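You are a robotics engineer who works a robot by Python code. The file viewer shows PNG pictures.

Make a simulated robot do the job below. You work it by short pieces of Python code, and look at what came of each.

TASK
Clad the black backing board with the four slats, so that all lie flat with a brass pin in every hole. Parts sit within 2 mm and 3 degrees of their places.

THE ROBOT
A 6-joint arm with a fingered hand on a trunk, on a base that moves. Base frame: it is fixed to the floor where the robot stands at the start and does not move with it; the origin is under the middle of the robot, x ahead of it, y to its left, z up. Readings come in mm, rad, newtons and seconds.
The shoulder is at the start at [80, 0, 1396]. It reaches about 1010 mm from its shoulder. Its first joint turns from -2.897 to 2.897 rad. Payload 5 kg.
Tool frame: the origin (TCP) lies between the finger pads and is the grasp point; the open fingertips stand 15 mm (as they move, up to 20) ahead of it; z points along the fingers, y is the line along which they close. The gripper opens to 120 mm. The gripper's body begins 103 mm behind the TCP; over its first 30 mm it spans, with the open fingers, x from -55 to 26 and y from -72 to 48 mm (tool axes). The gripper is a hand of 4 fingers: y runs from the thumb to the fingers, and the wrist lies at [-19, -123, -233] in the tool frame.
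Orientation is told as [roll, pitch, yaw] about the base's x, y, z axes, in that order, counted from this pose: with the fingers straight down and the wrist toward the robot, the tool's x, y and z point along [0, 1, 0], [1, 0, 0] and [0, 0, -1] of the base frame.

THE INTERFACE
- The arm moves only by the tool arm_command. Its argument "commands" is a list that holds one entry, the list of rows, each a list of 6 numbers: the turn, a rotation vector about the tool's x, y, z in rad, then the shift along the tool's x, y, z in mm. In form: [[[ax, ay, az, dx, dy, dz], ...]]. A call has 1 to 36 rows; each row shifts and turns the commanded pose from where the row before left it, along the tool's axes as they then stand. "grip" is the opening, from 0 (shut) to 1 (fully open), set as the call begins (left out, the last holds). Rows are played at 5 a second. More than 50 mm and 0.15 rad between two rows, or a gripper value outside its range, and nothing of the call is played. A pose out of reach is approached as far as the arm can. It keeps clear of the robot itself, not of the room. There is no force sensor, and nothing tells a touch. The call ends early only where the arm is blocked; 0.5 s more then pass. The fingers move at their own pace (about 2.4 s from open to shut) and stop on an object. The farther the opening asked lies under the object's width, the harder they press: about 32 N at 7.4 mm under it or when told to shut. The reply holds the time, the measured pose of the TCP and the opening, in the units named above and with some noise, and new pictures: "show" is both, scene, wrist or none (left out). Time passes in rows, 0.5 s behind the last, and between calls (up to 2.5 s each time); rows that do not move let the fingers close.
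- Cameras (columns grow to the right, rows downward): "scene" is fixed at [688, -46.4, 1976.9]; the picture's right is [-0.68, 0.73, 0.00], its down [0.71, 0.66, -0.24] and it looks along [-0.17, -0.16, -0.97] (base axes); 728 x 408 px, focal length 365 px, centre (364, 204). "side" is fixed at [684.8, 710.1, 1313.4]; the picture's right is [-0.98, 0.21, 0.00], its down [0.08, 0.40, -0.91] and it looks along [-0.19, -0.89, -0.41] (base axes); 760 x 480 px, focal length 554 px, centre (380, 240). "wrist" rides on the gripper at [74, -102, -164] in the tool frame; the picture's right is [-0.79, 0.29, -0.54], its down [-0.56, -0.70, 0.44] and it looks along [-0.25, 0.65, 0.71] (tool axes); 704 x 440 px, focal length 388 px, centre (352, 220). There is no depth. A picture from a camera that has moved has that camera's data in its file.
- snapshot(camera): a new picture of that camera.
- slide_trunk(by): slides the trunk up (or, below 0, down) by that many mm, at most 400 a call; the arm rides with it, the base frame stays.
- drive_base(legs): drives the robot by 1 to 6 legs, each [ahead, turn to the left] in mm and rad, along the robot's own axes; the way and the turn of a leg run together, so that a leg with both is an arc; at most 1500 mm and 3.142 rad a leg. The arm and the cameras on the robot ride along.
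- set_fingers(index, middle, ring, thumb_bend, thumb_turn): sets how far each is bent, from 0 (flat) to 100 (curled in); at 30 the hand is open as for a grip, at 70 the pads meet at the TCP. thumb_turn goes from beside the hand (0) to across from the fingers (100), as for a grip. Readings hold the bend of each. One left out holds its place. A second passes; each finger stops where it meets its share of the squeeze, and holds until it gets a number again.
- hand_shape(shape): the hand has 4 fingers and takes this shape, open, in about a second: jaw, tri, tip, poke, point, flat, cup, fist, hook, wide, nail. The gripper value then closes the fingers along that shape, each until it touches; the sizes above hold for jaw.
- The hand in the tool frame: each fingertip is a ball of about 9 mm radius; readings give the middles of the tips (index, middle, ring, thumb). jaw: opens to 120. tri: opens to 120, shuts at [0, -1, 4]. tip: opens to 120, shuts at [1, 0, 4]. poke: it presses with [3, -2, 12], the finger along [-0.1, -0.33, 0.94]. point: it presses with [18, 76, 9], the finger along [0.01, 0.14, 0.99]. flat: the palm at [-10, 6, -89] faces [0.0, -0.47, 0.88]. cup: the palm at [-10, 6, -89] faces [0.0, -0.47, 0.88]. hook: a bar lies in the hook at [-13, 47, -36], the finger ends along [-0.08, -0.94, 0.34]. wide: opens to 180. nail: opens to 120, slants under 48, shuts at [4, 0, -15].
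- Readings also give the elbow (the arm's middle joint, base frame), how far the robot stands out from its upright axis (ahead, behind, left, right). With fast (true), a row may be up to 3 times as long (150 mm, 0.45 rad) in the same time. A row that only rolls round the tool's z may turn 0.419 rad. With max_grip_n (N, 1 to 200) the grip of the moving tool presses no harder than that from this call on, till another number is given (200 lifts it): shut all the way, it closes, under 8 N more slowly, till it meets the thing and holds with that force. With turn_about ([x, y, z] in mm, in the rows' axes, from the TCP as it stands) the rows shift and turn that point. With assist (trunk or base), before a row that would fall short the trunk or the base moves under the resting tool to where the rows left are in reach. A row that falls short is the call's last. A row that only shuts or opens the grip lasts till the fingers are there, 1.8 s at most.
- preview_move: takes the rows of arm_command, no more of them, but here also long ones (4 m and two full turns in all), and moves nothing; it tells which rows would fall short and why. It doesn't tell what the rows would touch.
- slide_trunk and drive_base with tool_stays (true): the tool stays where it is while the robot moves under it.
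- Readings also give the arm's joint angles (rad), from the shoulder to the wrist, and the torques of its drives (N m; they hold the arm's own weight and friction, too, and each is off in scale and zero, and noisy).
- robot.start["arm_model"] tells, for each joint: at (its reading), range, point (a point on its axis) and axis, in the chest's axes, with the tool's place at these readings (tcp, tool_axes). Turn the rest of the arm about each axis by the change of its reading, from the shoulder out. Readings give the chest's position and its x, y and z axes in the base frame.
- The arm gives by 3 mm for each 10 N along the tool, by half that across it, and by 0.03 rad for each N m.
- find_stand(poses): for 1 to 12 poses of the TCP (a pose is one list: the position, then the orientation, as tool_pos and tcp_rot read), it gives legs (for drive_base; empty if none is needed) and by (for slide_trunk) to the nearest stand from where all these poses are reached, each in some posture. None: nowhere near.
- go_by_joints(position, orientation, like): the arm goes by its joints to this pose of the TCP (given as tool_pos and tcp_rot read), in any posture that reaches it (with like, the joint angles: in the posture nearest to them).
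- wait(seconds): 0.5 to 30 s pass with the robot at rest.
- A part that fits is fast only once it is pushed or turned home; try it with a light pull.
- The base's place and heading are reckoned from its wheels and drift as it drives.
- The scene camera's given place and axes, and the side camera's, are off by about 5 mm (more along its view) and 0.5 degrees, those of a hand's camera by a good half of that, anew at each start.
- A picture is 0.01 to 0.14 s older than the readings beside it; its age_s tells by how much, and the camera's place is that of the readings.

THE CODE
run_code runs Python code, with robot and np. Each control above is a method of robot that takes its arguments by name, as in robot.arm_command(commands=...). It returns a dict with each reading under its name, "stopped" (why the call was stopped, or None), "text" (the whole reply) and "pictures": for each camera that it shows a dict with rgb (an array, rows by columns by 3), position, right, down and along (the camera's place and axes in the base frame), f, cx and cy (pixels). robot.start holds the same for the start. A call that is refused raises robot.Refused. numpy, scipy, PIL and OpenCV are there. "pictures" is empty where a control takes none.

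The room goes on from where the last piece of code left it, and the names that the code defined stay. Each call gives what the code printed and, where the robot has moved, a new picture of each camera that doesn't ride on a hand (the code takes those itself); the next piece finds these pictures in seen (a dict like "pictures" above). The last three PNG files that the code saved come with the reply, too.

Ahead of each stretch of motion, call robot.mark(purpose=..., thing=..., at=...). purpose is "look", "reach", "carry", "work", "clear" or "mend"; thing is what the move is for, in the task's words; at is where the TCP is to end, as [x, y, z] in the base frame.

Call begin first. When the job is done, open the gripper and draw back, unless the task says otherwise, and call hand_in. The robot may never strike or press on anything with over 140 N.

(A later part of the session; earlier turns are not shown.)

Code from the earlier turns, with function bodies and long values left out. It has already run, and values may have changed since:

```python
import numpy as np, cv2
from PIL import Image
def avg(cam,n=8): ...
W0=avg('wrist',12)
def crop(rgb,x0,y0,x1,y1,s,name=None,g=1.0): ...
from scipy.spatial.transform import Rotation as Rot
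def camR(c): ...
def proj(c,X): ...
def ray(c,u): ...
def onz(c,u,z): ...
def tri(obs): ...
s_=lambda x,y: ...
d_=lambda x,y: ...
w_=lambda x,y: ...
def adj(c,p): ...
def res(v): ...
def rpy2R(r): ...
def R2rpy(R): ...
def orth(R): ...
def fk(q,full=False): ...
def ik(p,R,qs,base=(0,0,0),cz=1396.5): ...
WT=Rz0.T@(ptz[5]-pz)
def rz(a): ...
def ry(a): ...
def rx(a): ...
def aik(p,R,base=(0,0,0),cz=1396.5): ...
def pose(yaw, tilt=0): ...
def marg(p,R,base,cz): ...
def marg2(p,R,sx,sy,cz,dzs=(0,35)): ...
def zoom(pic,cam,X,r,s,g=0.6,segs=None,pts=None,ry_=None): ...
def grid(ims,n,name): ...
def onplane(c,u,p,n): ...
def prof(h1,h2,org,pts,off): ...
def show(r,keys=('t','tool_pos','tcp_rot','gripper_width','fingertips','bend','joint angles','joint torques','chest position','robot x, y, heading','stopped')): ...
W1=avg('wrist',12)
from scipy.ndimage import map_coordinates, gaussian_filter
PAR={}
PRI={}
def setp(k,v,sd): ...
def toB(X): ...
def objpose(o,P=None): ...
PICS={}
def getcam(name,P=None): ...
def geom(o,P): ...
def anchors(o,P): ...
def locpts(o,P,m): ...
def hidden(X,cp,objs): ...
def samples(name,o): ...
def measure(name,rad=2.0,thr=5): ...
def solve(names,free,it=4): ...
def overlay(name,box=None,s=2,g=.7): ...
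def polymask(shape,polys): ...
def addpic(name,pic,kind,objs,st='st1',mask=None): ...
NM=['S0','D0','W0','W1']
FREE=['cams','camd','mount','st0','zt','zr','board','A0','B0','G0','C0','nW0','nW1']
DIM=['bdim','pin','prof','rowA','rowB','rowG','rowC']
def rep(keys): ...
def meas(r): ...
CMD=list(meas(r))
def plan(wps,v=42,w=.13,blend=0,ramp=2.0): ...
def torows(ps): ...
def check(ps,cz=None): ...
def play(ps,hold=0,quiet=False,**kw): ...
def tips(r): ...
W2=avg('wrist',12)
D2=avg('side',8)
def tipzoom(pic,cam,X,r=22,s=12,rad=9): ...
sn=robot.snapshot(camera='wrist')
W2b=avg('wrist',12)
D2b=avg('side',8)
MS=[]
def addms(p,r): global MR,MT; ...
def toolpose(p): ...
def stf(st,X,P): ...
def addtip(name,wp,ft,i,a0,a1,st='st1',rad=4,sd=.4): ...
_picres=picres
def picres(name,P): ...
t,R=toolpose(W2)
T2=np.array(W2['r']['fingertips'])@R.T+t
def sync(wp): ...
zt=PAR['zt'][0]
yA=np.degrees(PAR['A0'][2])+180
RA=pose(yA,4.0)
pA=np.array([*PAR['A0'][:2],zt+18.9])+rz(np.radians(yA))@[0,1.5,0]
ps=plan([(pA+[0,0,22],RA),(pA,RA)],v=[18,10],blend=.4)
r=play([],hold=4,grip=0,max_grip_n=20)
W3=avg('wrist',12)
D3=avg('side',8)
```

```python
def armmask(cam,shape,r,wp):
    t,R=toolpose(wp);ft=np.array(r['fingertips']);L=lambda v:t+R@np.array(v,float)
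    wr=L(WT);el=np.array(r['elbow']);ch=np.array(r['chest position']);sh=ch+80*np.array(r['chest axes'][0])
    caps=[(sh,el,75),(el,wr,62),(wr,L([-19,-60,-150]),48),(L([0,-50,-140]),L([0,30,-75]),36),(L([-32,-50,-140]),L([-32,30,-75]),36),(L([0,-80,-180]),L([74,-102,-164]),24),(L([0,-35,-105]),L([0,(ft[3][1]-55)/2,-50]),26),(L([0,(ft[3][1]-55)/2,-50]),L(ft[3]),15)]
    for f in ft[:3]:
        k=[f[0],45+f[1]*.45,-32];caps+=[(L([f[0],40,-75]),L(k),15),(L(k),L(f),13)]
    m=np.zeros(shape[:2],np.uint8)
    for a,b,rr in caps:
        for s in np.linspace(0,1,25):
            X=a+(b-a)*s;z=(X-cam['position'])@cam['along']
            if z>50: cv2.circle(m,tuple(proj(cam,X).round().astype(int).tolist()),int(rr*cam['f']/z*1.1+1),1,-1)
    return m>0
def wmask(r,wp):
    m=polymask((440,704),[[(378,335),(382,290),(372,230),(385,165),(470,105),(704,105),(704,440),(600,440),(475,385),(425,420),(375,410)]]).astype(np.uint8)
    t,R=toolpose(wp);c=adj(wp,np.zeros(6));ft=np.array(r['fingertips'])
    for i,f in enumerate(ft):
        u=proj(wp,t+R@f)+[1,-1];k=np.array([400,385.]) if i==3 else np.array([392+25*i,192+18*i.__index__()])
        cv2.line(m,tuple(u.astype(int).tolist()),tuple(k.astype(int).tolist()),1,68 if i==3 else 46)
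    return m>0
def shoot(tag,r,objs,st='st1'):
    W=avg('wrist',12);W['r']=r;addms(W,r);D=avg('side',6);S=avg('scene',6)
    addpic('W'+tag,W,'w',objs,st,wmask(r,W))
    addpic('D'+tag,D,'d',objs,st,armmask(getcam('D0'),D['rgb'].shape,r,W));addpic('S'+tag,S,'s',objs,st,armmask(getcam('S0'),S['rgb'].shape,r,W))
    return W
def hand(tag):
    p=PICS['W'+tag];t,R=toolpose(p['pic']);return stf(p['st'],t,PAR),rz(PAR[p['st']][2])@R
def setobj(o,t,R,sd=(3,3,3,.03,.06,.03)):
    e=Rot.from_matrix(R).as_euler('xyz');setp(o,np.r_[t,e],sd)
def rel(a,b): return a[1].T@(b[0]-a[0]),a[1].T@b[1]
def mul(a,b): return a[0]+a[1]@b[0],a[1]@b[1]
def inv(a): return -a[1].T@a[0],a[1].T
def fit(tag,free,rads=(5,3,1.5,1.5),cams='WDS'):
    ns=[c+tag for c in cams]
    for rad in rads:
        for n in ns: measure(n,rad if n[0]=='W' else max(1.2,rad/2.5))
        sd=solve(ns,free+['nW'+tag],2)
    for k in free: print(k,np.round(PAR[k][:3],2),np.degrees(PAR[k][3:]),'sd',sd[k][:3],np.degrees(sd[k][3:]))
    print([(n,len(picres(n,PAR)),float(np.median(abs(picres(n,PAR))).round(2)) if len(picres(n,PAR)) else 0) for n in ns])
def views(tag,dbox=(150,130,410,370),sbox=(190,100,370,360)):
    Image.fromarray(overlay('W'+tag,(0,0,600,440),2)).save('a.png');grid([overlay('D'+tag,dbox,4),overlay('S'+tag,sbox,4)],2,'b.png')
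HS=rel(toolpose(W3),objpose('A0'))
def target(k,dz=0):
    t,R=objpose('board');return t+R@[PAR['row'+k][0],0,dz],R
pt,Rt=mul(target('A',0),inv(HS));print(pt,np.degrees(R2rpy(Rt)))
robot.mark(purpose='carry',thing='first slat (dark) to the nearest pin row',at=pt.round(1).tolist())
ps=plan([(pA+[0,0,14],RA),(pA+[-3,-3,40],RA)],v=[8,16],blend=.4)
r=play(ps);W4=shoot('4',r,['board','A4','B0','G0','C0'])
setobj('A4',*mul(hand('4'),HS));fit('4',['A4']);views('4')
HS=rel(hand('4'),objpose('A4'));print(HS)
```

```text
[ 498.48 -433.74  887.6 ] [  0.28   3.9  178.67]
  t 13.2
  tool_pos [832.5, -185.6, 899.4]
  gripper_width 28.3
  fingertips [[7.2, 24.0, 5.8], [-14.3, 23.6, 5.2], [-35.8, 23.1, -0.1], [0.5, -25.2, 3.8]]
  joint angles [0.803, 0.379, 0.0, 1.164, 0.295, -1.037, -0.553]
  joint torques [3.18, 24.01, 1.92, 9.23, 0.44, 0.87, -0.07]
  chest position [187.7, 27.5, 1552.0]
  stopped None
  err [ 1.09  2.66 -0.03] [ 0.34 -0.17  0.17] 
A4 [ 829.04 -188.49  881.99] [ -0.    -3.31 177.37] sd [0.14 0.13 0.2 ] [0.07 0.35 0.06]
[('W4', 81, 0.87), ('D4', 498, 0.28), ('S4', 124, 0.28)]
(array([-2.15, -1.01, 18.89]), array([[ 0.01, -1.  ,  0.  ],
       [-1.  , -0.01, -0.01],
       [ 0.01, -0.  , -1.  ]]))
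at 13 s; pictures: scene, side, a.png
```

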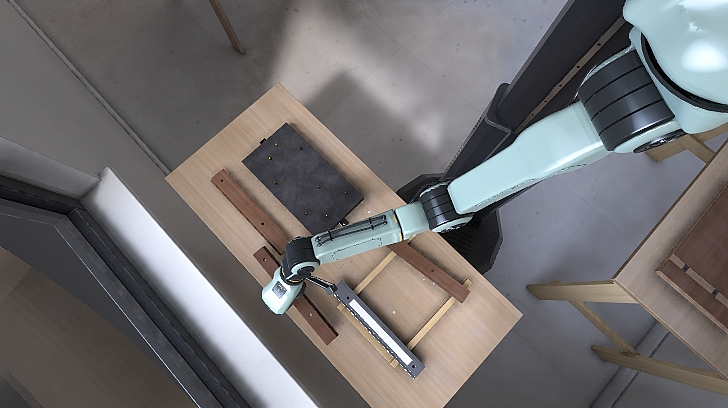

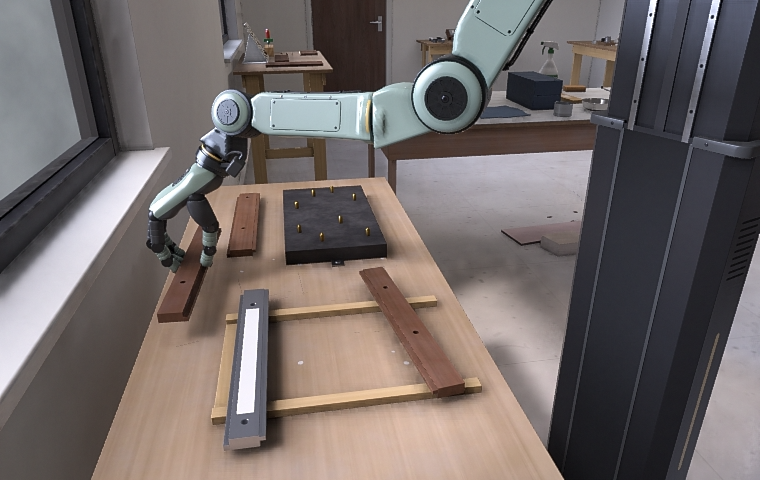

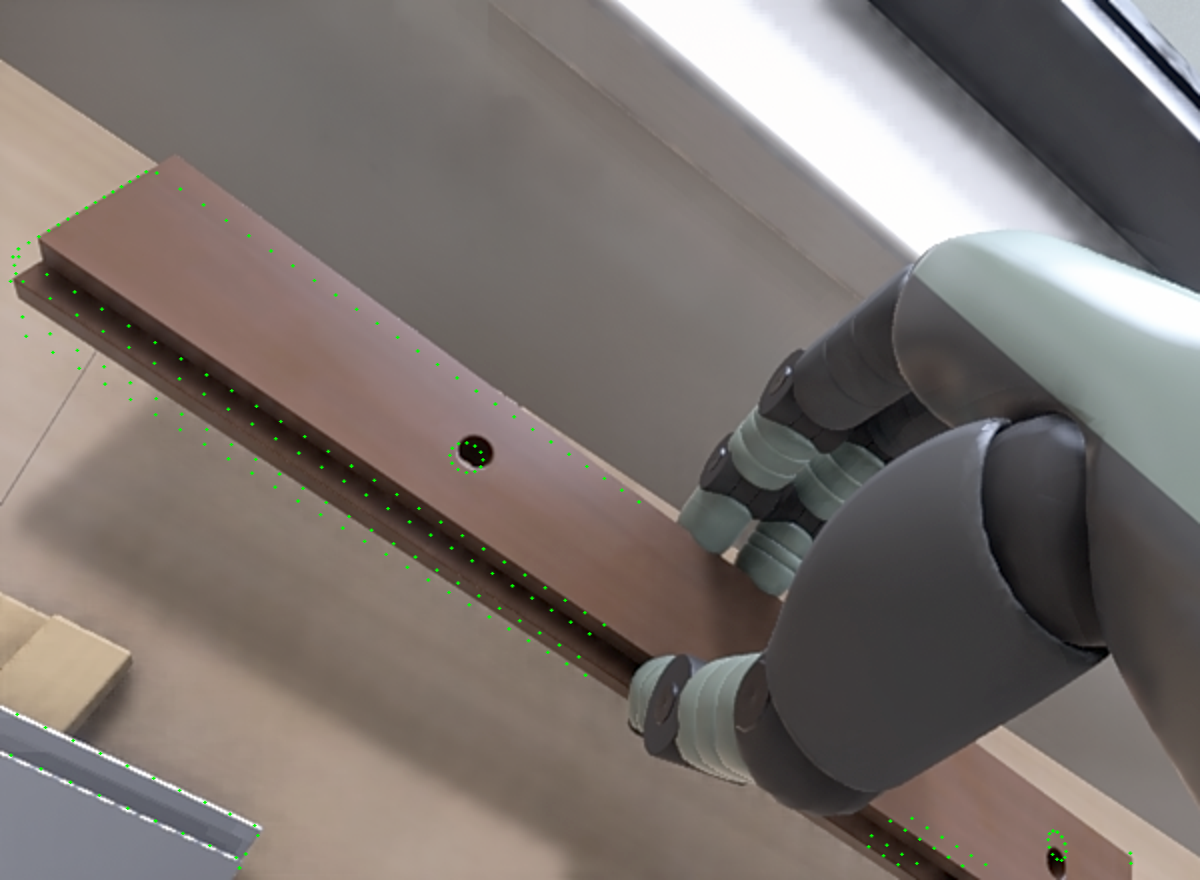

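```python
def findhole(name,o,i,R=18):
    p=PICS[name];c=getcam(name);t,Rm=objpose(o);X=Rm@anchors(o,PAR)[i]+t;u=proj(c,X);H,W=p['pic']['rgb'].shape[:2]
    if not(3<u[0]<W-3 and 3<u[1]<H-3): return None
    if p['mask'] is not None and p['mask'][int(u[1]),int(u[0])]: return None
    rp=4*c['f']/np.linalg.norm(X-c['position']);g=np.log(p['pic']['fl'].mean(2)+15)
    a=gaussian_filter(g,rp*.45);ring=np.min([np.roll(a,(int(round((1.7*rp+1)*np.sin(t_))),int(round((1.7*rp+1)*np.cos(t_)))),(0,1)) for t_ in np.arange(8)*np.pi/4],0)
    sc=ring-a;yy,xx=np.mgrid[:H,:W];sc[np.hypot(xx+.5-u[0],yy+.5-u[1])>R]=-9
    y,x=np.unravel_index(sc.argmax(),sc.shape)
    if sc[y,x]<.08: return None
    wt=np.clip((ring[y,x]-g)-.35*(ring[y,x]-a[y,x]),0,None)*(np.hypot(xx-x,yy-y)<1.5*rp+.8)
    return np.array([(wt*(xx+.5)).sum(),(wt*(yy+.5)).sum()])/wt.sum()
def seed(tag,o,cams='WDS',R=18):
    for c in cams:
        n=c+tag;PICS[n]['M']={};PICS[n]['pts']=[q for q in PICS[n]['pts'] if q[0]!=o]
        for i in(0,1):
            u=findhole(n,o,i,R if c=='W' else 4)
            if u is not None: PICS[n]['pts'].append((o,i,0,u,3. if c=='W' else 1.5))
        print(n,[(q[1],q[3].round(1).tolist()) for q in PICS[n]['pts']])
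    solve([c+tag for c in cams],[o],3)
    for c in cams: PICS[c+tag]['pts']=[(a,b,z,u,1. if c=='W' else .4) for a,b,z,u,s in PICS[c+tag]['pts']]
    solve([c+tag for c in cams],[o],2)
HS=rel(toolpose(W3),objpose('A0'));setobj('A4',*mul(hand('4'),HS));PAR['nW4'][:]=0
seed('4','A4');print(PAR['A4'][:3],np.degrees(PAR['A4'][3:]));fit('4',['A4'],(3,3,1.5,1.5));views('4')
HS=rel(hand('4'),objpose('A4'));pt,Rt=mul(target('A',0),inv(HS));print(pt,np.degrees(R2rpy(Rt)),hand('4')[0],np.degrees(R2rpy(hand('4')[1])))
```

```text
W4 [(0, [237.9, 225.6]), (1, [527.9, 430.7])]
D4 [(0, [182.8, 282.1])]
S4 [(0, [309.3, 316.0]), (1, [263.8, 259.3])]
[ 830.98 -189.14  881.37] [ -0.14  -0.49 175.45]
A4 [ 829.62 -189.05  881.14] [ -0.28  -0.22 175.38] sd [0.08 0.1  0.15] [0.05 0.17 0.04]
[('W4', 212, 0.53), ('D4', 534, 0.26), ('S4', 141, 0.29)]
[ 498.52 -432.97  889.36] [  -0.03    3.64 -179.09] [ 831.39 -186.51  900.78] [ 0.26  3.85 -2.03]
at 13 s; pictures: a.png
```

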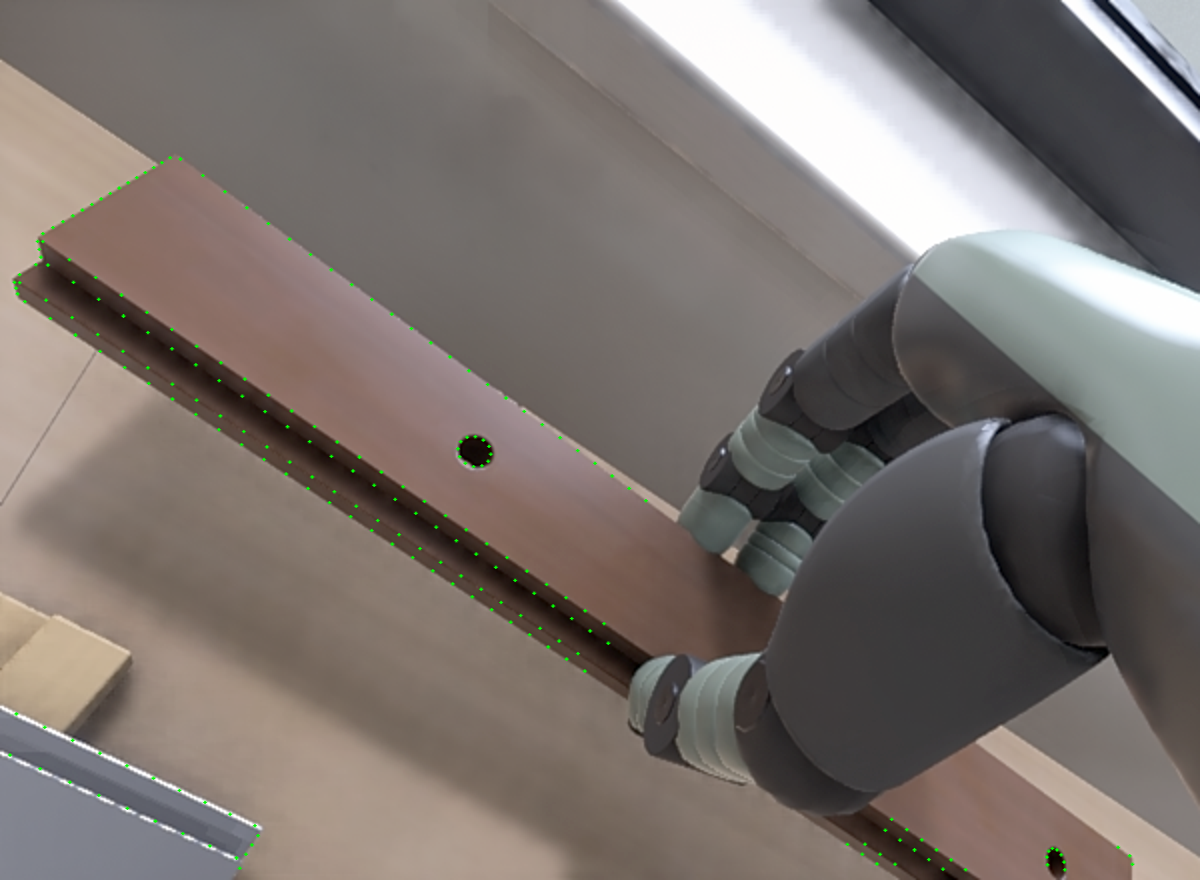

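```python
print(np.array([m[0] for m in MS]),np.array([np.degrees(Rot.from_matrix(m[1].T@MR).as_rotvec()) for m in MS]),PAR['nW4'][:3],np.degrees(PAR['nW4'][3:]))
def views(tag,dbox=(170,140,410,370),sbox=(200,100,370,330)):
    Image.fromarray(overlay('W'+tag,(0,0,600,440),2)).save('a.png');grid([overlay('D'+tag,dbox,3),overlay('S'+tag,sbox,3)],2,'b.png')
CMD[0]=(hand('4')[0]+meas(r)[0])/2;CMD[1]=hand('4')[1]
wps=[([785,-228,930],pose(-28,3.7)),([650,-345,942],pose(-100,3.7)),([515,-425,932],pose(-168,3.7)),(pt+[0,0,28],Rt)]
ps=plan(wps,v=[35,35,35,12],w=.13,blend=1.2);Q=check(ps);print(Q[::3]);print(np.array([p for p,_ in ps])[::3])
print(robot.preview_move(commands=[torows(ps)])['text'])
ends=np.array([[mul(p,HS)[0]+mul(p,HS)[1]@[0,s*170,0] for s in(-1,1)] for p in ps]);print(ends[::2].reshape(-1,6))
print(aik(pt,Rt,(187.5,27.6,.298),1552))
```

```text
[[  72.93 -102.1  -165.27]
 [  72.96 -102.14 -163.9 ]
 [  73.49 -101.74 -165.43]
 [  73.65 -101.31 -164.11]
 [  72.73 -103.3  -165.72]] [[ 0.06  0.01 -0.04]
 [-0.1  -0.07  0.05]
 [ 0.09  0.08  0.04]
 [-0.05  0.07 -0.02]
 [ 0.01 -0.08 -0.03]] [-0.39  0.94  0.41] [0.07 0.01 0.04]
rows 27 Dmax 698 qmin [ 0.81  0.2   0.    0.97 -0.58 -1.83 -0.52] qmax [ 1.23  0.53  0.    1.53  0.28 -1.04  2.14] step [0.03 0.04 0.   0.08 0.08 0.05 0.14]
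[[ 0.81  0.37  0.    1.19  0.28 -1.04 -0.52]
 [ 0.83  0.27  0.    1.39  0.07 -1.09 -0.13]
 [ 0.85  0.22  0.    1.5  -0.14 -1.15  0.26]
 [ 0.87  0.2   0.    1.53 -0.33 -1.25  0.62]
 [ 0.91  0.23  0.    1.51 -0.47 -1.38  0.94]
 [ 0.96  0.27  0.    1.45 -0.55 -1.53  1.23]
 [ 1.03  0.33  0.    1.35 -0.58 -1.66  1.51]
 [ 1.12  0.41  0.    1.22 -0.57 -1.78  1.78]
 [ 1.21  0.5   0.    1.04 -0.51 -1.83  2.05]]
[[ 828.68 -188.97  902.16]
 [ 792.65 -221.08  923.25]
 [ 752.43 -256.22  932.81]
 [ 711.82 -291.42  936.5 ]
 [ 671.16 -326.42  939.98]
 [ 629.39 -356.93  940.31]
 [ 586.45 -382.66  937.29]
 [ 543.63 -408.01  933.93]
 [ 507.56 -428.37  923.75]]
every row is in reach
fingertips at the last pose, as now bent (base frame): [[473.0, -440.0, 911.0], [473.0, -419.0, 911.0], [473.0, -396.0, 916.0], [522.0, -433.0, 915.0]]
[[ 845.85  -22.52  883.3   807.82 -360.39  881.75]
 [ 858.97  -50.78  897.08  747.95 -372.14  896.29]
 [ 870.42  -92.47  908.72  682.76 -375.99  908.46]
 [ 875.6  -143.07  913.25  623.16 -370.83  913.1 ]
 [ 872.85 -200.82  915.74  571.6  -358.44  915.6 ]
 [ 860.78 -263.56  918.15  529.74 -341.07  918.  ]
 [ 838.4  -328.6   920.42  498.48 -321.11  920.27]
 [ 804.96 -391.5   921.28  477.64 -299.48  921.14]
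 [ 760.5  -448.32  919.83  466.47 -277.58  919.69]
 [ 706.62 -498.99  917.73  464.47 -260.32  917.59]
 [ 645.18 -542.24  915.59  470.17 -250.75  915.45]
 [ 579.8  -575.63  912.55  481.57 -250.13  912.42]
 [ 520.94 -595.08  904.14  496.77 -255.95  904.09]
 [ 495.14 -600.18  897.73  505.02 -260.32  897.73]]
(array([ 1.23,  0.56,  0.  ,  0.84, -0.47, -1.74,  2.19]), np.float64(714.1829832577614))
at 13 s; pictures: scene, side
```

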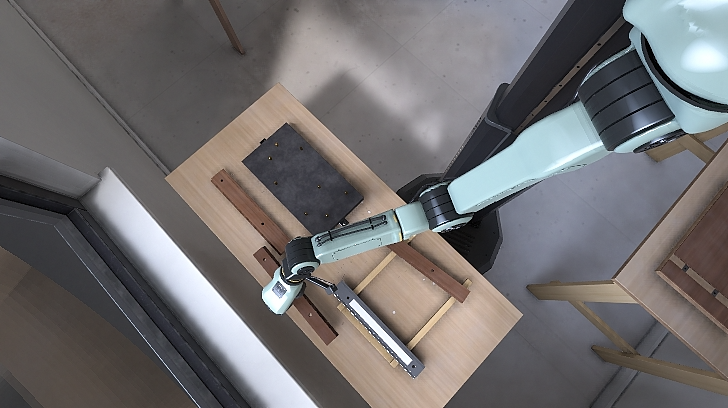

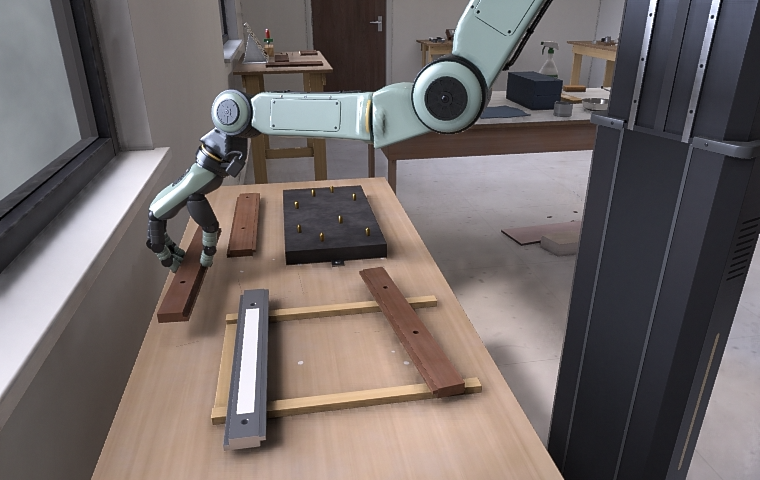

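```python
def addpic(name,pic,kind,objs,st='st1',mask=None):
    PICS[name]=dict(pic=pic,kind=kind,objs=list(objs),st=st,mask=mask,pts=[])
    if kind=='w': setp('n'+name,np.zeros(6),[.55,.55,.55,.001,.001,.001])
for k in PRI:
    if k.startswith('nW'): PRI[k][1][:]=[.55,.55,.55,.001,.001,.001]
def hand(tag):
    "tool pose from the fitted camera, with the mount's error taken out"
    P=dict(PAR);P['mount']=np.zeros(6);return toolpose(getcam('W'+tag,P))
HS=rel(hand('4'),objpose('A4'))
r=play(ps,hold=1);W5=shoot('5',r,['board','A5','B0','G0','C0'])
setobj('A5',*mul(hand('5'),HS));seed('5','A5');fit('5',['A5'],(3,3,1.5,1.5));views('5')
def gap(o):
    t,R=objpose(o);tb,Rb=objpose('board');k=o[0]
    for j in(1,2): print('  hole',j,'bottom minus pin foot (board axes)',Rb.T@(t+R@[0,PAR['row'+k][j],0]-tb)-[PAR['row'+k][0],PAR['row'+k][j],0])
    print('  turn',np.degrees(Rot.from_matrix(Rb.T@R).as_rotvec()))
gap('A5');print(PAR['nW5'])
```

```text
t 18.9
  tool_pos [496.5, -432.4, 916.5]
  gripper_width 26.6
  fingertips [[7.2, 24.0, 5.8], [-14.3, 23.6, 5.2], [-34.5, 22.9, 0.0], [-0.2, -25.7, 4.1]]
  joint angles [1.232, 0.524, 0.0, 0.979, -0.487, -1.838, 2.145]
  joint torques [2.82, 24.72, 1.77, 7.98, -1.75, -0.75, -0.11]
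  chest position [187.2, 26.1, 1552.1]
  stopped None
  err [-2.02  0.57 -0.86] [-0.2   0.26 -0.31] 
W5 [(0, [236.6, 231.2]), (1, [525.8, 429.1])]
D5 [(0, [353.9, 181.5]), (1, [369.5, 216.2])]
S5 []
A5 [ 498.5  -431.42  898.81] [-1.36  0.47 -0.29] sd [0.15 0.16 0.24] [0.05 0.23 0.04]
[('W5', 197, 0.6), ('D5', 467, 0.28), ('S5', 97, 0.19)]
  hole 1 bottom minus pin foot (board axes) [ 0.25 -1.17 30.85]
  hole 2 bottom minus pin foot (board axes) [-4.82 -1.3  25.87]
  turn [-1.37  0.46  1.38]
[-1.12  0.26 -1.43 -0.    0.    0.  ]
at 19 s; pictures: scene, side, a.png, b.png
```

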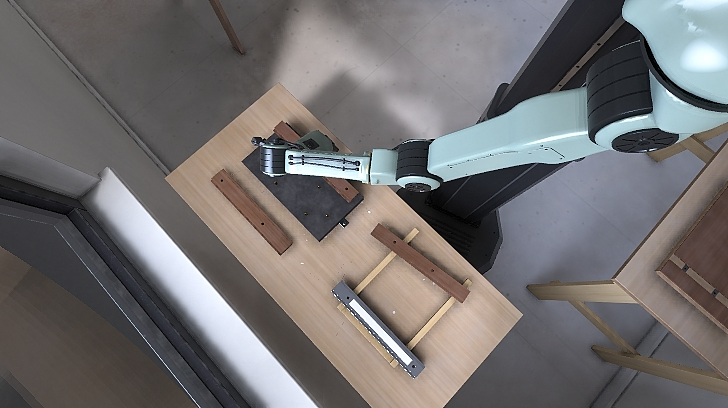

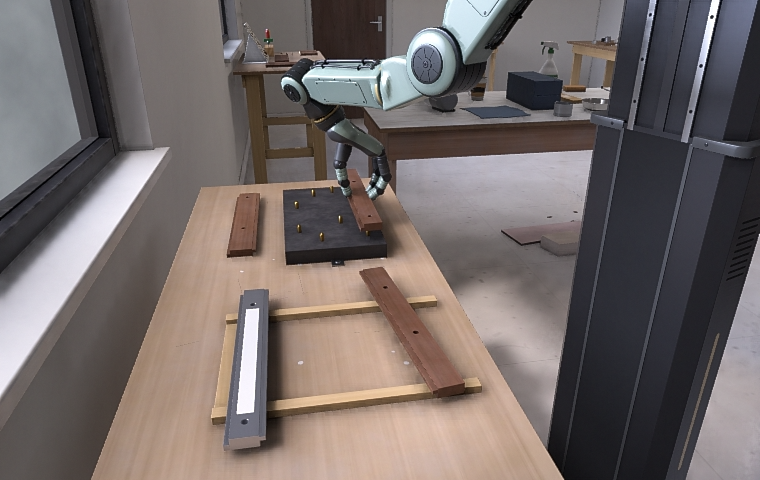

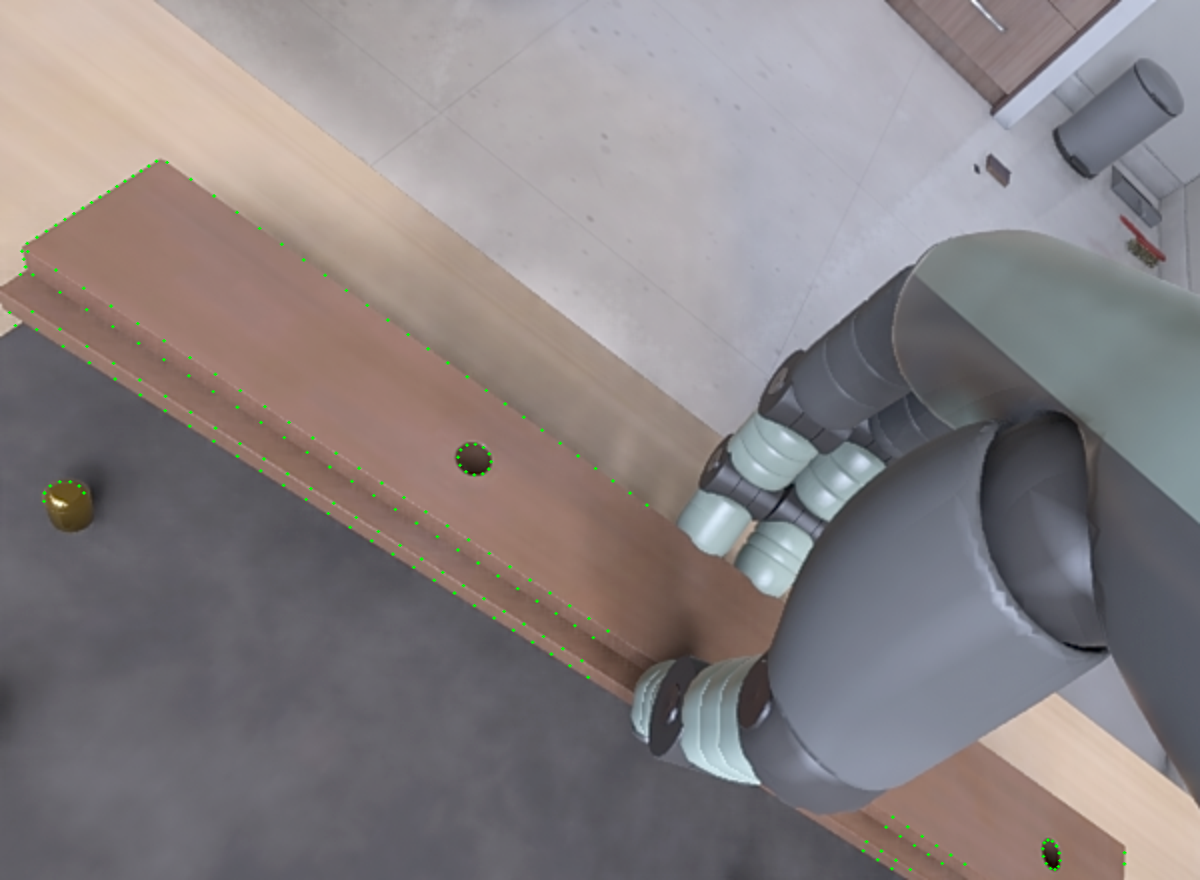

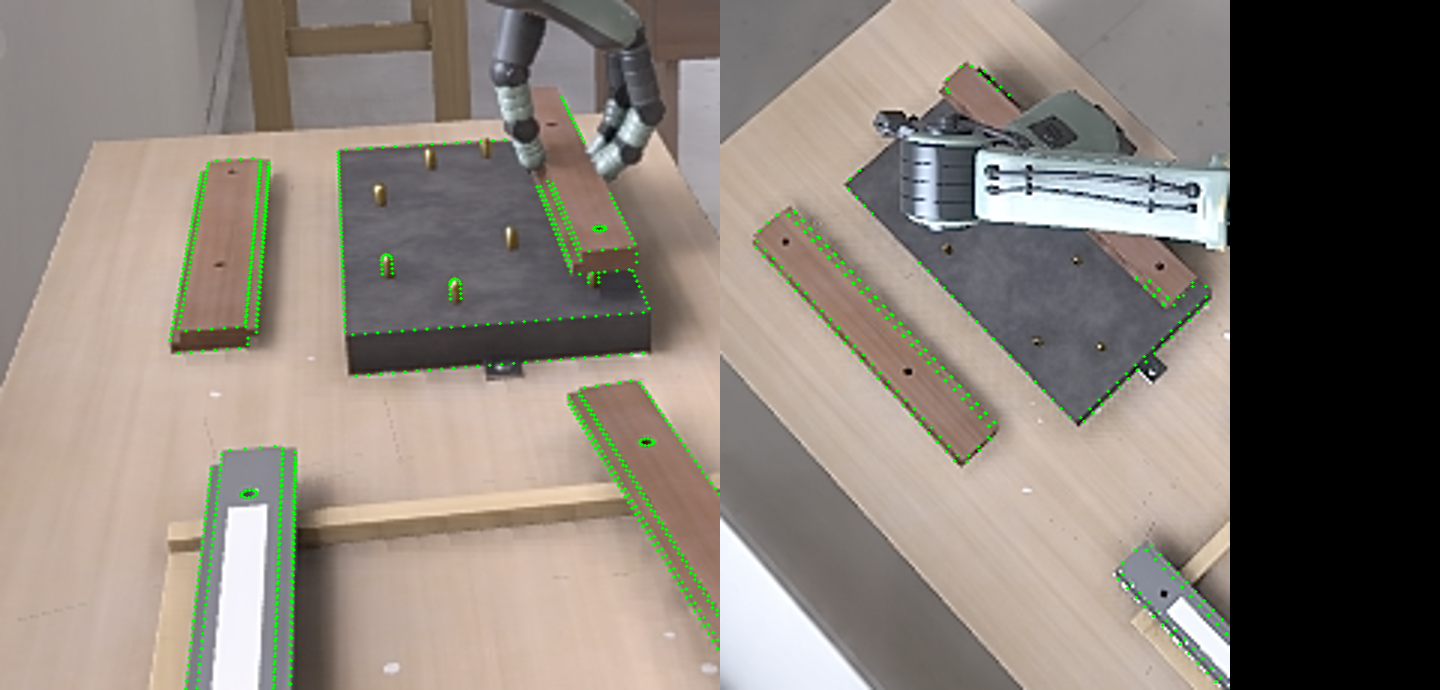

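```python
NM+=['W4','D4','S4','W5','D5','S5'];FREE+=['nW4','nW5','A4','A5']
import time;t0=time.time()
for rad in(2.,1.5):
    for n in NM: measure(n,rad if n[0]=='W' else 1.3)
    SD=solve(NM,FREE+DIM,2)
rep(FREE+DIM);gap('A5');print(time.time()-t0)
for tg in '45':
    h=rel(hand(tg),objpose('A'+tg));print(h[0],np.degrees(Rot.from_matrix(h[1]@np.array([[0,-1,0],[-1,0,0],[0,0,-1]]).T).as_rotvec()))
tb,Rb=objpose('board');c=getcam('W5')
grid([zoom(W5,c,tb+Rb@(anchors('board',PAR)[2]+[0,0,12]),28,12,.6),zoom(W5,c,objpose('A5')[0]+objpose('A5')[1]@anchors('A5',PAR)[0],28,12,.6),
      zoom(PICS['D5']['pic'],getcam('D5'),objpose('A5')[0]+[0,40,0],42,8,.6),zoom(W5,c,hand('5')[0]+[-10,0,0],84,4,.7)],2,'a.png')
```

```text
cams [-2.329, 2.9797, 2.6133, -0.0013, -0.0013, 0.0049] sd [2.705, 1.749, 1.152, 0.001, 0.002, 0.001]
camd [-3.6684, 1.7317, 5.3532, -0.0007, -0.0059, 0.0055] sd [1.226, 0.971, 0.708, 0.0, 0.001, 0.001]
mount [-2.875, -0.07, -1.2467, -0.0074, 0.0056, 0.0021] sd [0.366, 0.421, 0.484, 0.001, 0.001, 0.001]
st0 [0.9877, -2.451, -0.0034] sd [0.959, 1.027, 0.001]
zt [840.7121] sd [0.377]
zr [11.7088] sd [0.147]
board [566.9204, -431.4801, -0.0306] sd [0.354, 0.349, 0.001]
A0 [834.2348, -186.3981, -3.1825] sd [0.252, 0.287, 0.001]
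B0 [749.9519, -480.3602, -0.0318] sd [0.361, 0.327, 0.002]
G0 [732.7113, 49.7794, -0.0305] sd [0.438, 0.463, 0.001]
C0 [502.6419, 14.1452, -3.0362] sd [0.523, 0.557, 0.001]
nW0 [0.0298, 0.0226, 0.04, -0.0009, -0.0006, -0.0004] sd [0.506, 0.52, 0.476, 0.001, 0.001, 0.001]
nW1 [0.3635, -0.3503, -0.4641, 0.0008, 0.001, 0.0] sd [0.37, 0.366, 0.423, 0.001, 0.001, 0.001]
nW2 [0.044, -0.288, -0.0393, -0.0007, -0.0006, 0.0002] sd [0.35, 0.34, 0.318, 0.001, 0.001, 0.001]
nW4 [-0.4281, 0.6895, 0.6019, 0.0007, -0.0001, 0.0002] sd [0.355, 0.349, 0.336, 0.001, 0.001, 0.001]
nW5 [-0.2268, -0.0791, -0.1988, -0.0004, 0.0007, 0.0001] sd [0.472, 0.416, 0.442, 0.001, 0.001, 0.001]
A4 [829.4765, -188.69, 881.0165, -0.0064, -0.0043, 3.0596] sd [0.264, 0.338, 0.407, 0.001, 0.003, 0.001]
A5 [497.4818, -431.1072, 898.2078, -0.0215, 0.012, -0.0081] sd [0.407, 0.444, 0.458, 0.001, 0.004, 0.001]
bdim [196.0935, 363.3159, 29.1619] sd [0.222, 0.367, 0.128]
pin [3.4806, 17.1896] sd [0.038, 0.131]
prof [15.8188, 6.5365, 7.804, 12.8978, 339.6078, 4.1218] sd [0.072, 0.039, 0.106, 0.401, 0.314, 0.022]
rowA [-67.4944, -74.5755, 135.4768, 17.9783, 0.5124] sd [0.15, 0.171, 0.2, 0.032, 0.18]
rowB [-20.4249, -140.0119, 60.2011, 21.3758, 0.2976] sd [0.175, 0.175, 0.179, 0.173, 0.204]
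rowG [25.3391, -119.8565, 145.4152, 16.4132, 0.2583] sd [0.134, 0.195, 0.2, 0.082, 0.196]
rowC [67.9828, -44.8487, 95.4101, 18.6105, -0.204] sd [0.128, 0.156, 0.161, 0.125, 0.209]
rtip [8.4373, 10.3381] sd [0.192, 0.237]
  hole 1 bottom minus pin foot (board axes) [-0.22 -1.72 29.94]
  hole 2 bottom minus pin foot (board axes) [-5.01 -1.82 25.42]
  turn [-1.24  0.68  1.3 ]
12.767668962478638
[-2.01 -0.07 18.83] [-3.65  0.22  2.61]
[-2.48 -0.28 19.29] [-4.1   1.06  1.16]
at 19 s; pictures: a.png
```

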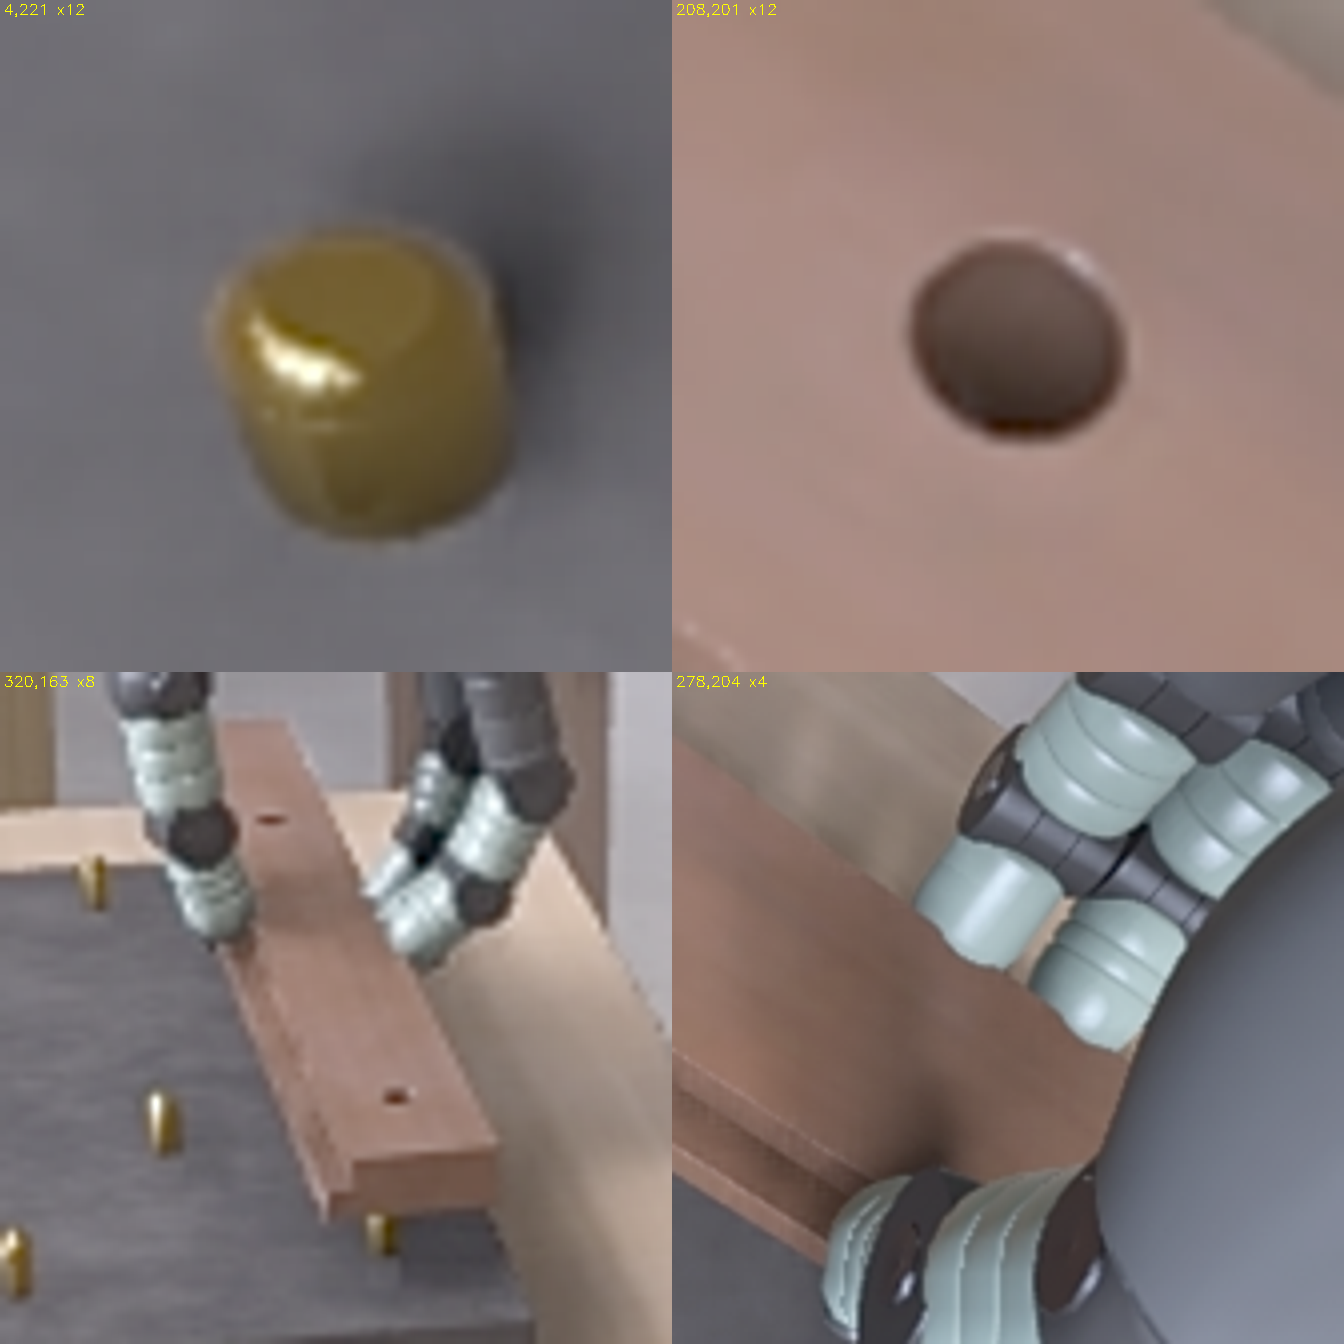

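```python
from scipy.spatial import ConvexHull
setp('pin',[4,17,2.6,14],[.3,1,.5,1.5]) # radius, height, top radius, shoulder height
def locpts(o,P,m):
    E,_=geom(o,P);A=np.array([e[0] for e in E]);B=np.array([e[1] for e in E]);an=anchors(o,P)
    i=m['i'];ed=m['ty']==0;X=np.zeros((len(i),3))
    X[ed]=A[i[ed]]+(B-A)[i[ed]]*m['t'][ed,None]
    c=~ed
    if o=='board':
        rp,h,rt,hs=P['pin'];t=m['t'][c]
        X[c]=an[i[c]]+m['off'][c]*np.interp(t,[0,1,2],[rp,rp,rt])[:,None]+np.outer(np.interp(t,[0,1,2],[0,hs,h]),[0,0,1])
    else: X[c]=an[i[c]]+m['off'][c]*P['prof'][5]
    return X
def samples(name,o):
    p=PICS[name];c=getcam(name);t,R=objpose(o);cl=R.T@(c['position']-t);E,_=geom(o,PAR);S=[]
    for i,(a,b,n1,n2) in enumerate(E):
        a,b=np.array(a),np.array(b);v=cl-(a+b)/2;v/=np.linalg.norm(v)
        if max(v@n1,v@n2)<0.03: continue
        dist=np.linalg.norm(cl-(a+b)/2);L=np.linalg.norm(b-a);px=L*c['f']/dist
        if px<7: continue
        n=int(min(max(px/4,2),60));mg=min(.35,2.5/px)
        for s in np.linspace(mg,1-mg,n): S.append((0,i,s,np.zeros(3),(b-a)/L))
    for i,a in enumerate(anchors(o,PAR)):
        v=cl-a;dist=np.linalg.norm(v);v/=dist
        if 4*c['f']/dist<1.45: continue
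        if o=='board':
            l=np.cross([0,0,1],v);l/=np.linalg.norm(l);u=np.cross(l,[0,0,1.]);u*=-np.sign(u@v)
            if v[2]<.96:
                for s in(.35,.6,.85):
                    for g in(-1,1): S.append((1,i,s,g*l,np.array([0,0,1.])))
            rp,h,rt,hs=PAR['pin'];k=np.hypot(v[0],v[1])/v[2]
            for an in np.radians([20,45,70,90,110,135,160]):
                e=l*np.cos(an)+u*np.sin(an);top=rt+(h-hs)*k*np.sin(an)>rp
                if top and abs(an-np.pi/2)>.5 and k>1: continue
                S.append((1,i,2 if top else 1,e,-l*np.sin(an)+u*np.cos(an)))
            if 4*c['f']/dist>4:
                for an in np.radians([210,240,270,300,330]): S.append((1,i,0,l*np.cos(an)+u*np.sin(an),-l*np.sin(an)+u*np.cos(an)))
        elif 4*c['f']/dist>1.9:
            for an in np.arange(12)*np.pi/6: S.append((1,i,0,np.array([np.cos(an),np.sin(an),0]),np.array([-np.sin(an),np.cos(an),0])))
    if not S: return None
    m=dict(ty=np.array([s[0] for s in S]),i=np.array([s[1] for s in S]),t=np.array([s[2] for s in S],float),off=np.array([s[3] for s in S]))
    X=locpts(o,PAR,m)@R.T+t;T=np.array([s[4] for s in S])@R.T
    u=proj(c,X);tg=proj(c,X+.2*T)-u;tg/=np.linalg.norm(tg,axis=1)[:,None];m['n']=tg[:,::-1]*[1,-1];m['u']=u
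    H,W=p['pic']['rgb'].shape[:2]
    ok=(u[:,0]>4)&(u[:,0]<W-4)&(u[:,1]>4)&(u[:,1]<H-4)&((X-c['position'])@c['along']>20)&~hidden(X,c['position'],p['objs'])
    if p.get('mask') is not None: ok&=~p['mask'][np.clip(u[:,1].astype(int),0,H-1),np.clip(u[:,0].astype(int),0,W-1)]
    return {k:v[ok] for k,v in m.items()} if ok.any() else None
for n in NM: PICS[n]['pts']=[q for q in PICS[n]['pts'] if n[0]!='W' and q[0]!='board']
for rad in(2.5,1.5):
    for n in NM: measure(n,rad if n[0]=='W' else 1.3)
    SD=solve(NM,FREE+DIM,2)
rep(['mount','zt','board','A5']+DIM);gap('A5')
def ozoom(name,X,r,s):
    u=proj(getcam(name),X);H,W=PICS[name]['pic']['rgb'].shape[:2];x0=min(max(int(u[0]-r),0),W-2*r);y0=min(max(int(u[1]-r),0),H-2*r)
    return overlay(name,(x0,y0,x0+2*r,y0+2*r),s,.6)
def pinw(i,z=10): tb,Rb=objpose('board');return tb+Rb@(anchors('board',PAR)[i]+[0,0,z])
def holew(o,i): t,R=objpose(o);return t+R@anchors(o,PAR)[i]
grid([ozoom('W5',pinw(2),20,12),ozoom('W5',holew('A5',0),20,12),ozoom('W5',holew('A5',1),20,12),ozoom('W0',pinw(0),15,16),ozoom('W0',pinw(1),15,16),ozoom('W1',pinw(7),15,16),ozoom('D5',pinw(1,25),20,12),ozoom('D0',pinw(1),15,16),ozoom('D0',pinw(0),15,16)],3,'a.png')
```

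```text
mount [-2.7279, -0.215, -1.2649, -0.0067, 0.0063, 0.0017] sd [0.368, 0.424, 0.487, 0.001, 0.001, 0.001]
zt [840.7395] sd [0.378]
board [566.7781, -431.4133, -0.0306] sd [0.353, 0.351, 0.001]
A5 [497.536, -431.2724, 898.1681, -0.0215, 0.0117, -0.008] sd [0.407, 0.452, 0.457, 0.001, 0.004, 0.001]
bdim [196.0181, 363.4269, 29.2075] sd [0.227, 0.368, 0.128]
pin [3.6404, 16.4771, 2.3527, 13.4282] sd [0.035, 0.201, 0.235, 0.296]
prof [15.7989, 6.5453, 7.7948, 12.9297, 339.562, 4.1241] sd [0.073, 0.039, 0.106, 0.402, 0.316, 0.022]
rowA [-67.5413, -74.4766, 135.5241, 17.9835, 0.5554] sd [0.146, 0.182, 0.214, 0.032, 0.192]
rowB [-20.4301, -140.1448, 59.9952, 21.3568, 0.1819] sd [0.126, 0.177, 0.187, 0.175, 0.211]
rowG [25.3989, -119.8745, 145.3738, 16.4016, 0.2309] sd [0.127, 0.201, 0.205, 0.082, 0.198]
rowC [68.018, -44.9981, 95.3512, 18.615, -0.31] sd [0.13, 0.17, 0.167, 0.124, 0.215]
rtip [8.4486, 10.337] sd [0.193, 0.237]
  hole 1 bottom minus pin foot (board axes) [ 0.03 -1.94 29.82]
  hole 2 bottom minus pin foot (board axes) [-4.76 -2.04 25.31]
  turn [-1.24  0.65  1.3 ]
at 19 s; pictures: a.png
```

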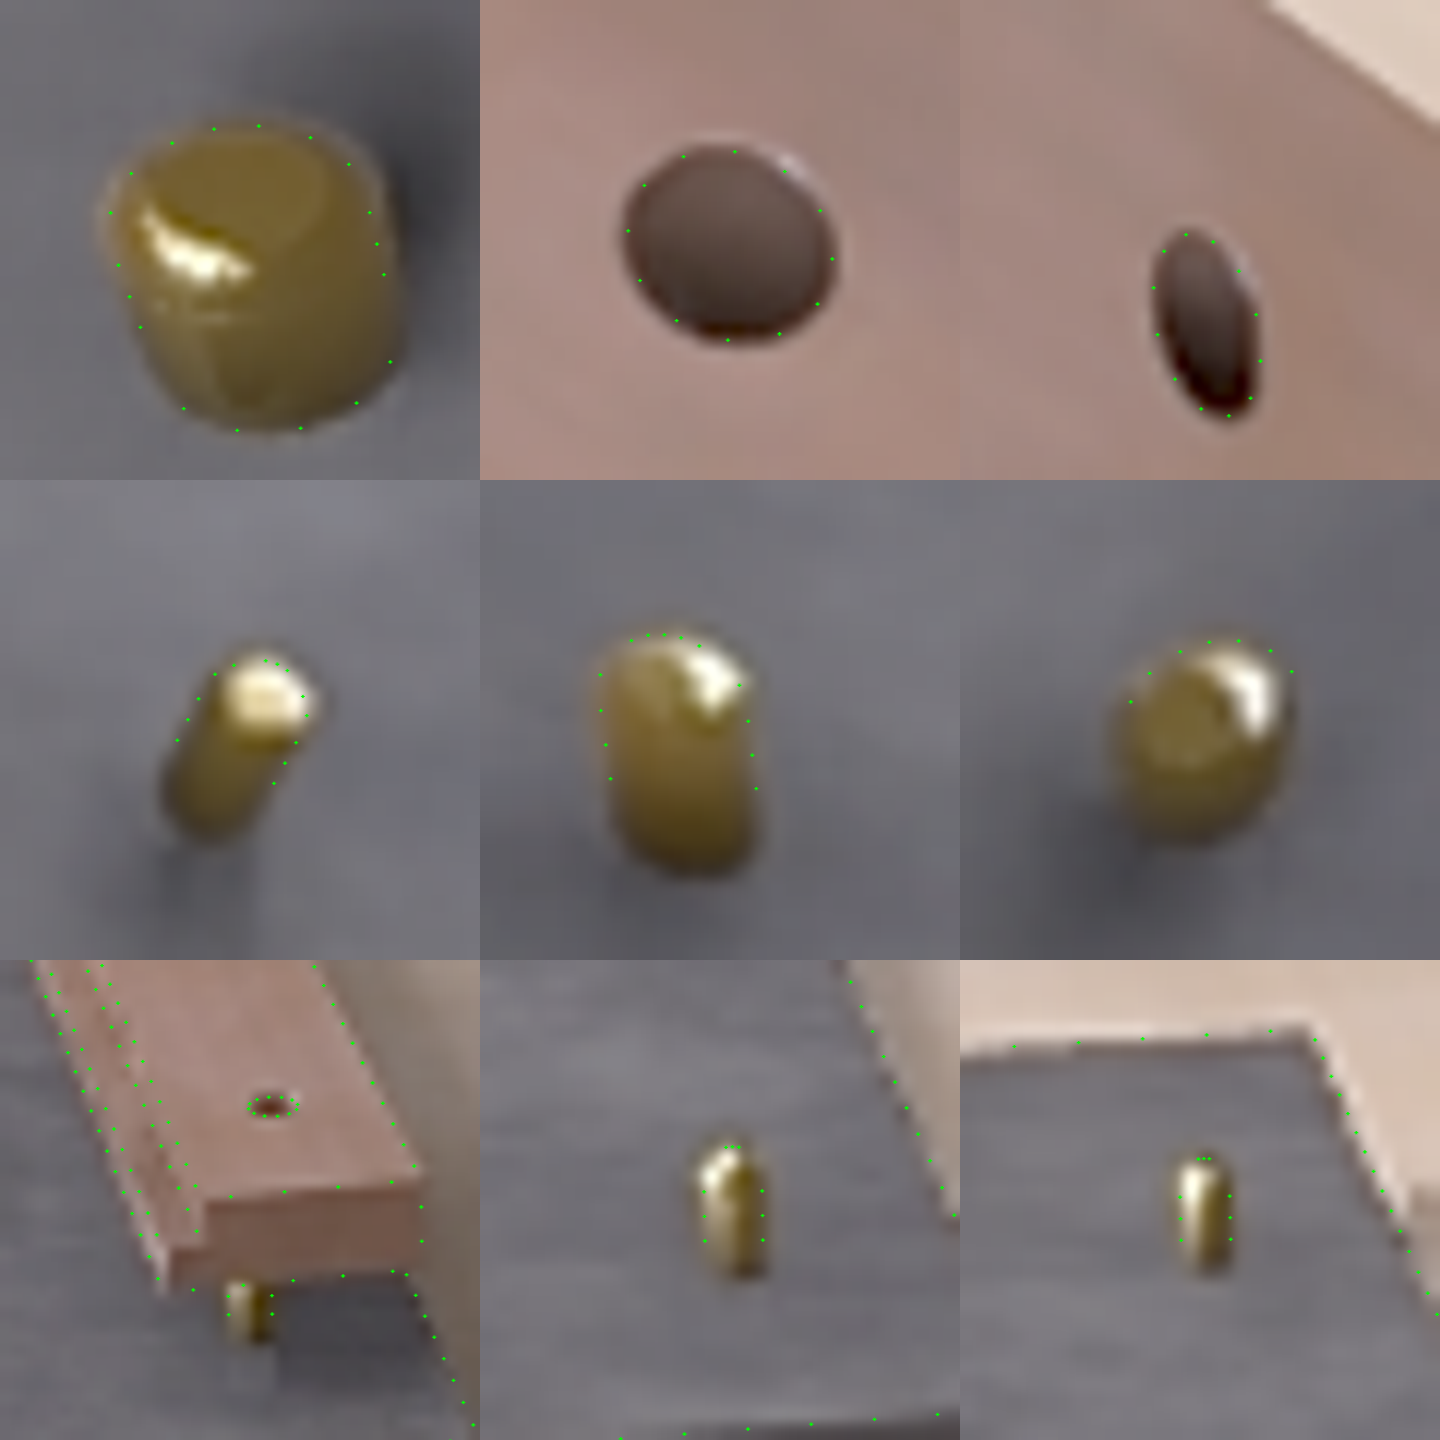

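```python
def aim(o,dz,off=(0,0)):
    t,R=target(o[0],dz);t=t+R@[off[0],off[1],0];return mul(mul((t,R),inv(objpose(o))),tuple(CMD))
def look(tag,r,k,prev,others,st='st1',cams='WDS',seedit=True):
    HS=rel(hand(prev),objpose(k+prev));shoot(tag,r,['board',k+tag]+others,st);setobj(k+tag,*mul(hand(tag),HS))
    if seedit: seed(tag,k+tag,cams)
    fit(tag,[k+tag],(3,3,1.5,1.5),cams);gap(k+tag)
    for tg in(prev,tag):
        h=rel(hand(tg),objpose(k+tg));print('  in hand',tg,h[0],np.degrees(Rot.from_matrix(h[1]@np.array([[0,-1,0],[-1,0,0],[0,0,-1]] if k in 'A' else [[0,1,0],[1,0,0],[0,0,-1]]).T).as_rotvec()))
ps=plan([aim('A5',20.5)],v=4,w=.015,ramp=1)
r=play(ps,hold=1);look('6',r,'A','5',['B0','G0','C0']);views('6')
```

```text
t 20.1
  tool_pos [497.0, -430.8, 909.9]
  gripper_width 27.0
  fingertips [[7.2, 24.0, 5.8], [-14.3, 23.6, 5.2], [-34.5, 22.9, 0.0], [-0.2, -25.7, 4.1]]
  joint angles [1.241, 0.539, 0.0, 0.935, -0.454, -1.82, 2.166]
  joint torques [2.57, 25.37, 1.69, 7.62, -1.58, -0.75, -0.09]
  chest position [187.0, 26.5, 1552.1]
  stopped None
  err [-2.97  0.67  0.29] [-0.27 -0.13 -0.09] 
W6 [(0, [236.7, 231.0]), (1, [525.9, 429.6])]
D6 [(0, [354.3, 185.5]), (1, [367.5, 218.9])]
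S6 []
A6 [ 499.38 -429.52  890.43] [-0.01 -0.39 -1.72] sd [0.14 0.15 0.25] [0.06 0.22 0.05]
[('W6', 213, 0.39), ('D6', 483, 0.29), ('S6', 96, 0.18)]
  hole 1 bottom minus pin foot (board axes) [ 0.16 -0.17 20.5 ]
  hole 2 bottom minus pin foot (board axes) [ 0.05 -0.17 20.47]
  turn [-0.01 -0.39  0.03]
  in hand 5 [-2.32 -0.4  19.28] [-4.08  1.07  1.18]
  in hand 6 [-2.28 -0.45 19.2 ] [-4.1   1.    1.33]
at 20 s; pictures: scene, side, a.png, b.png
```

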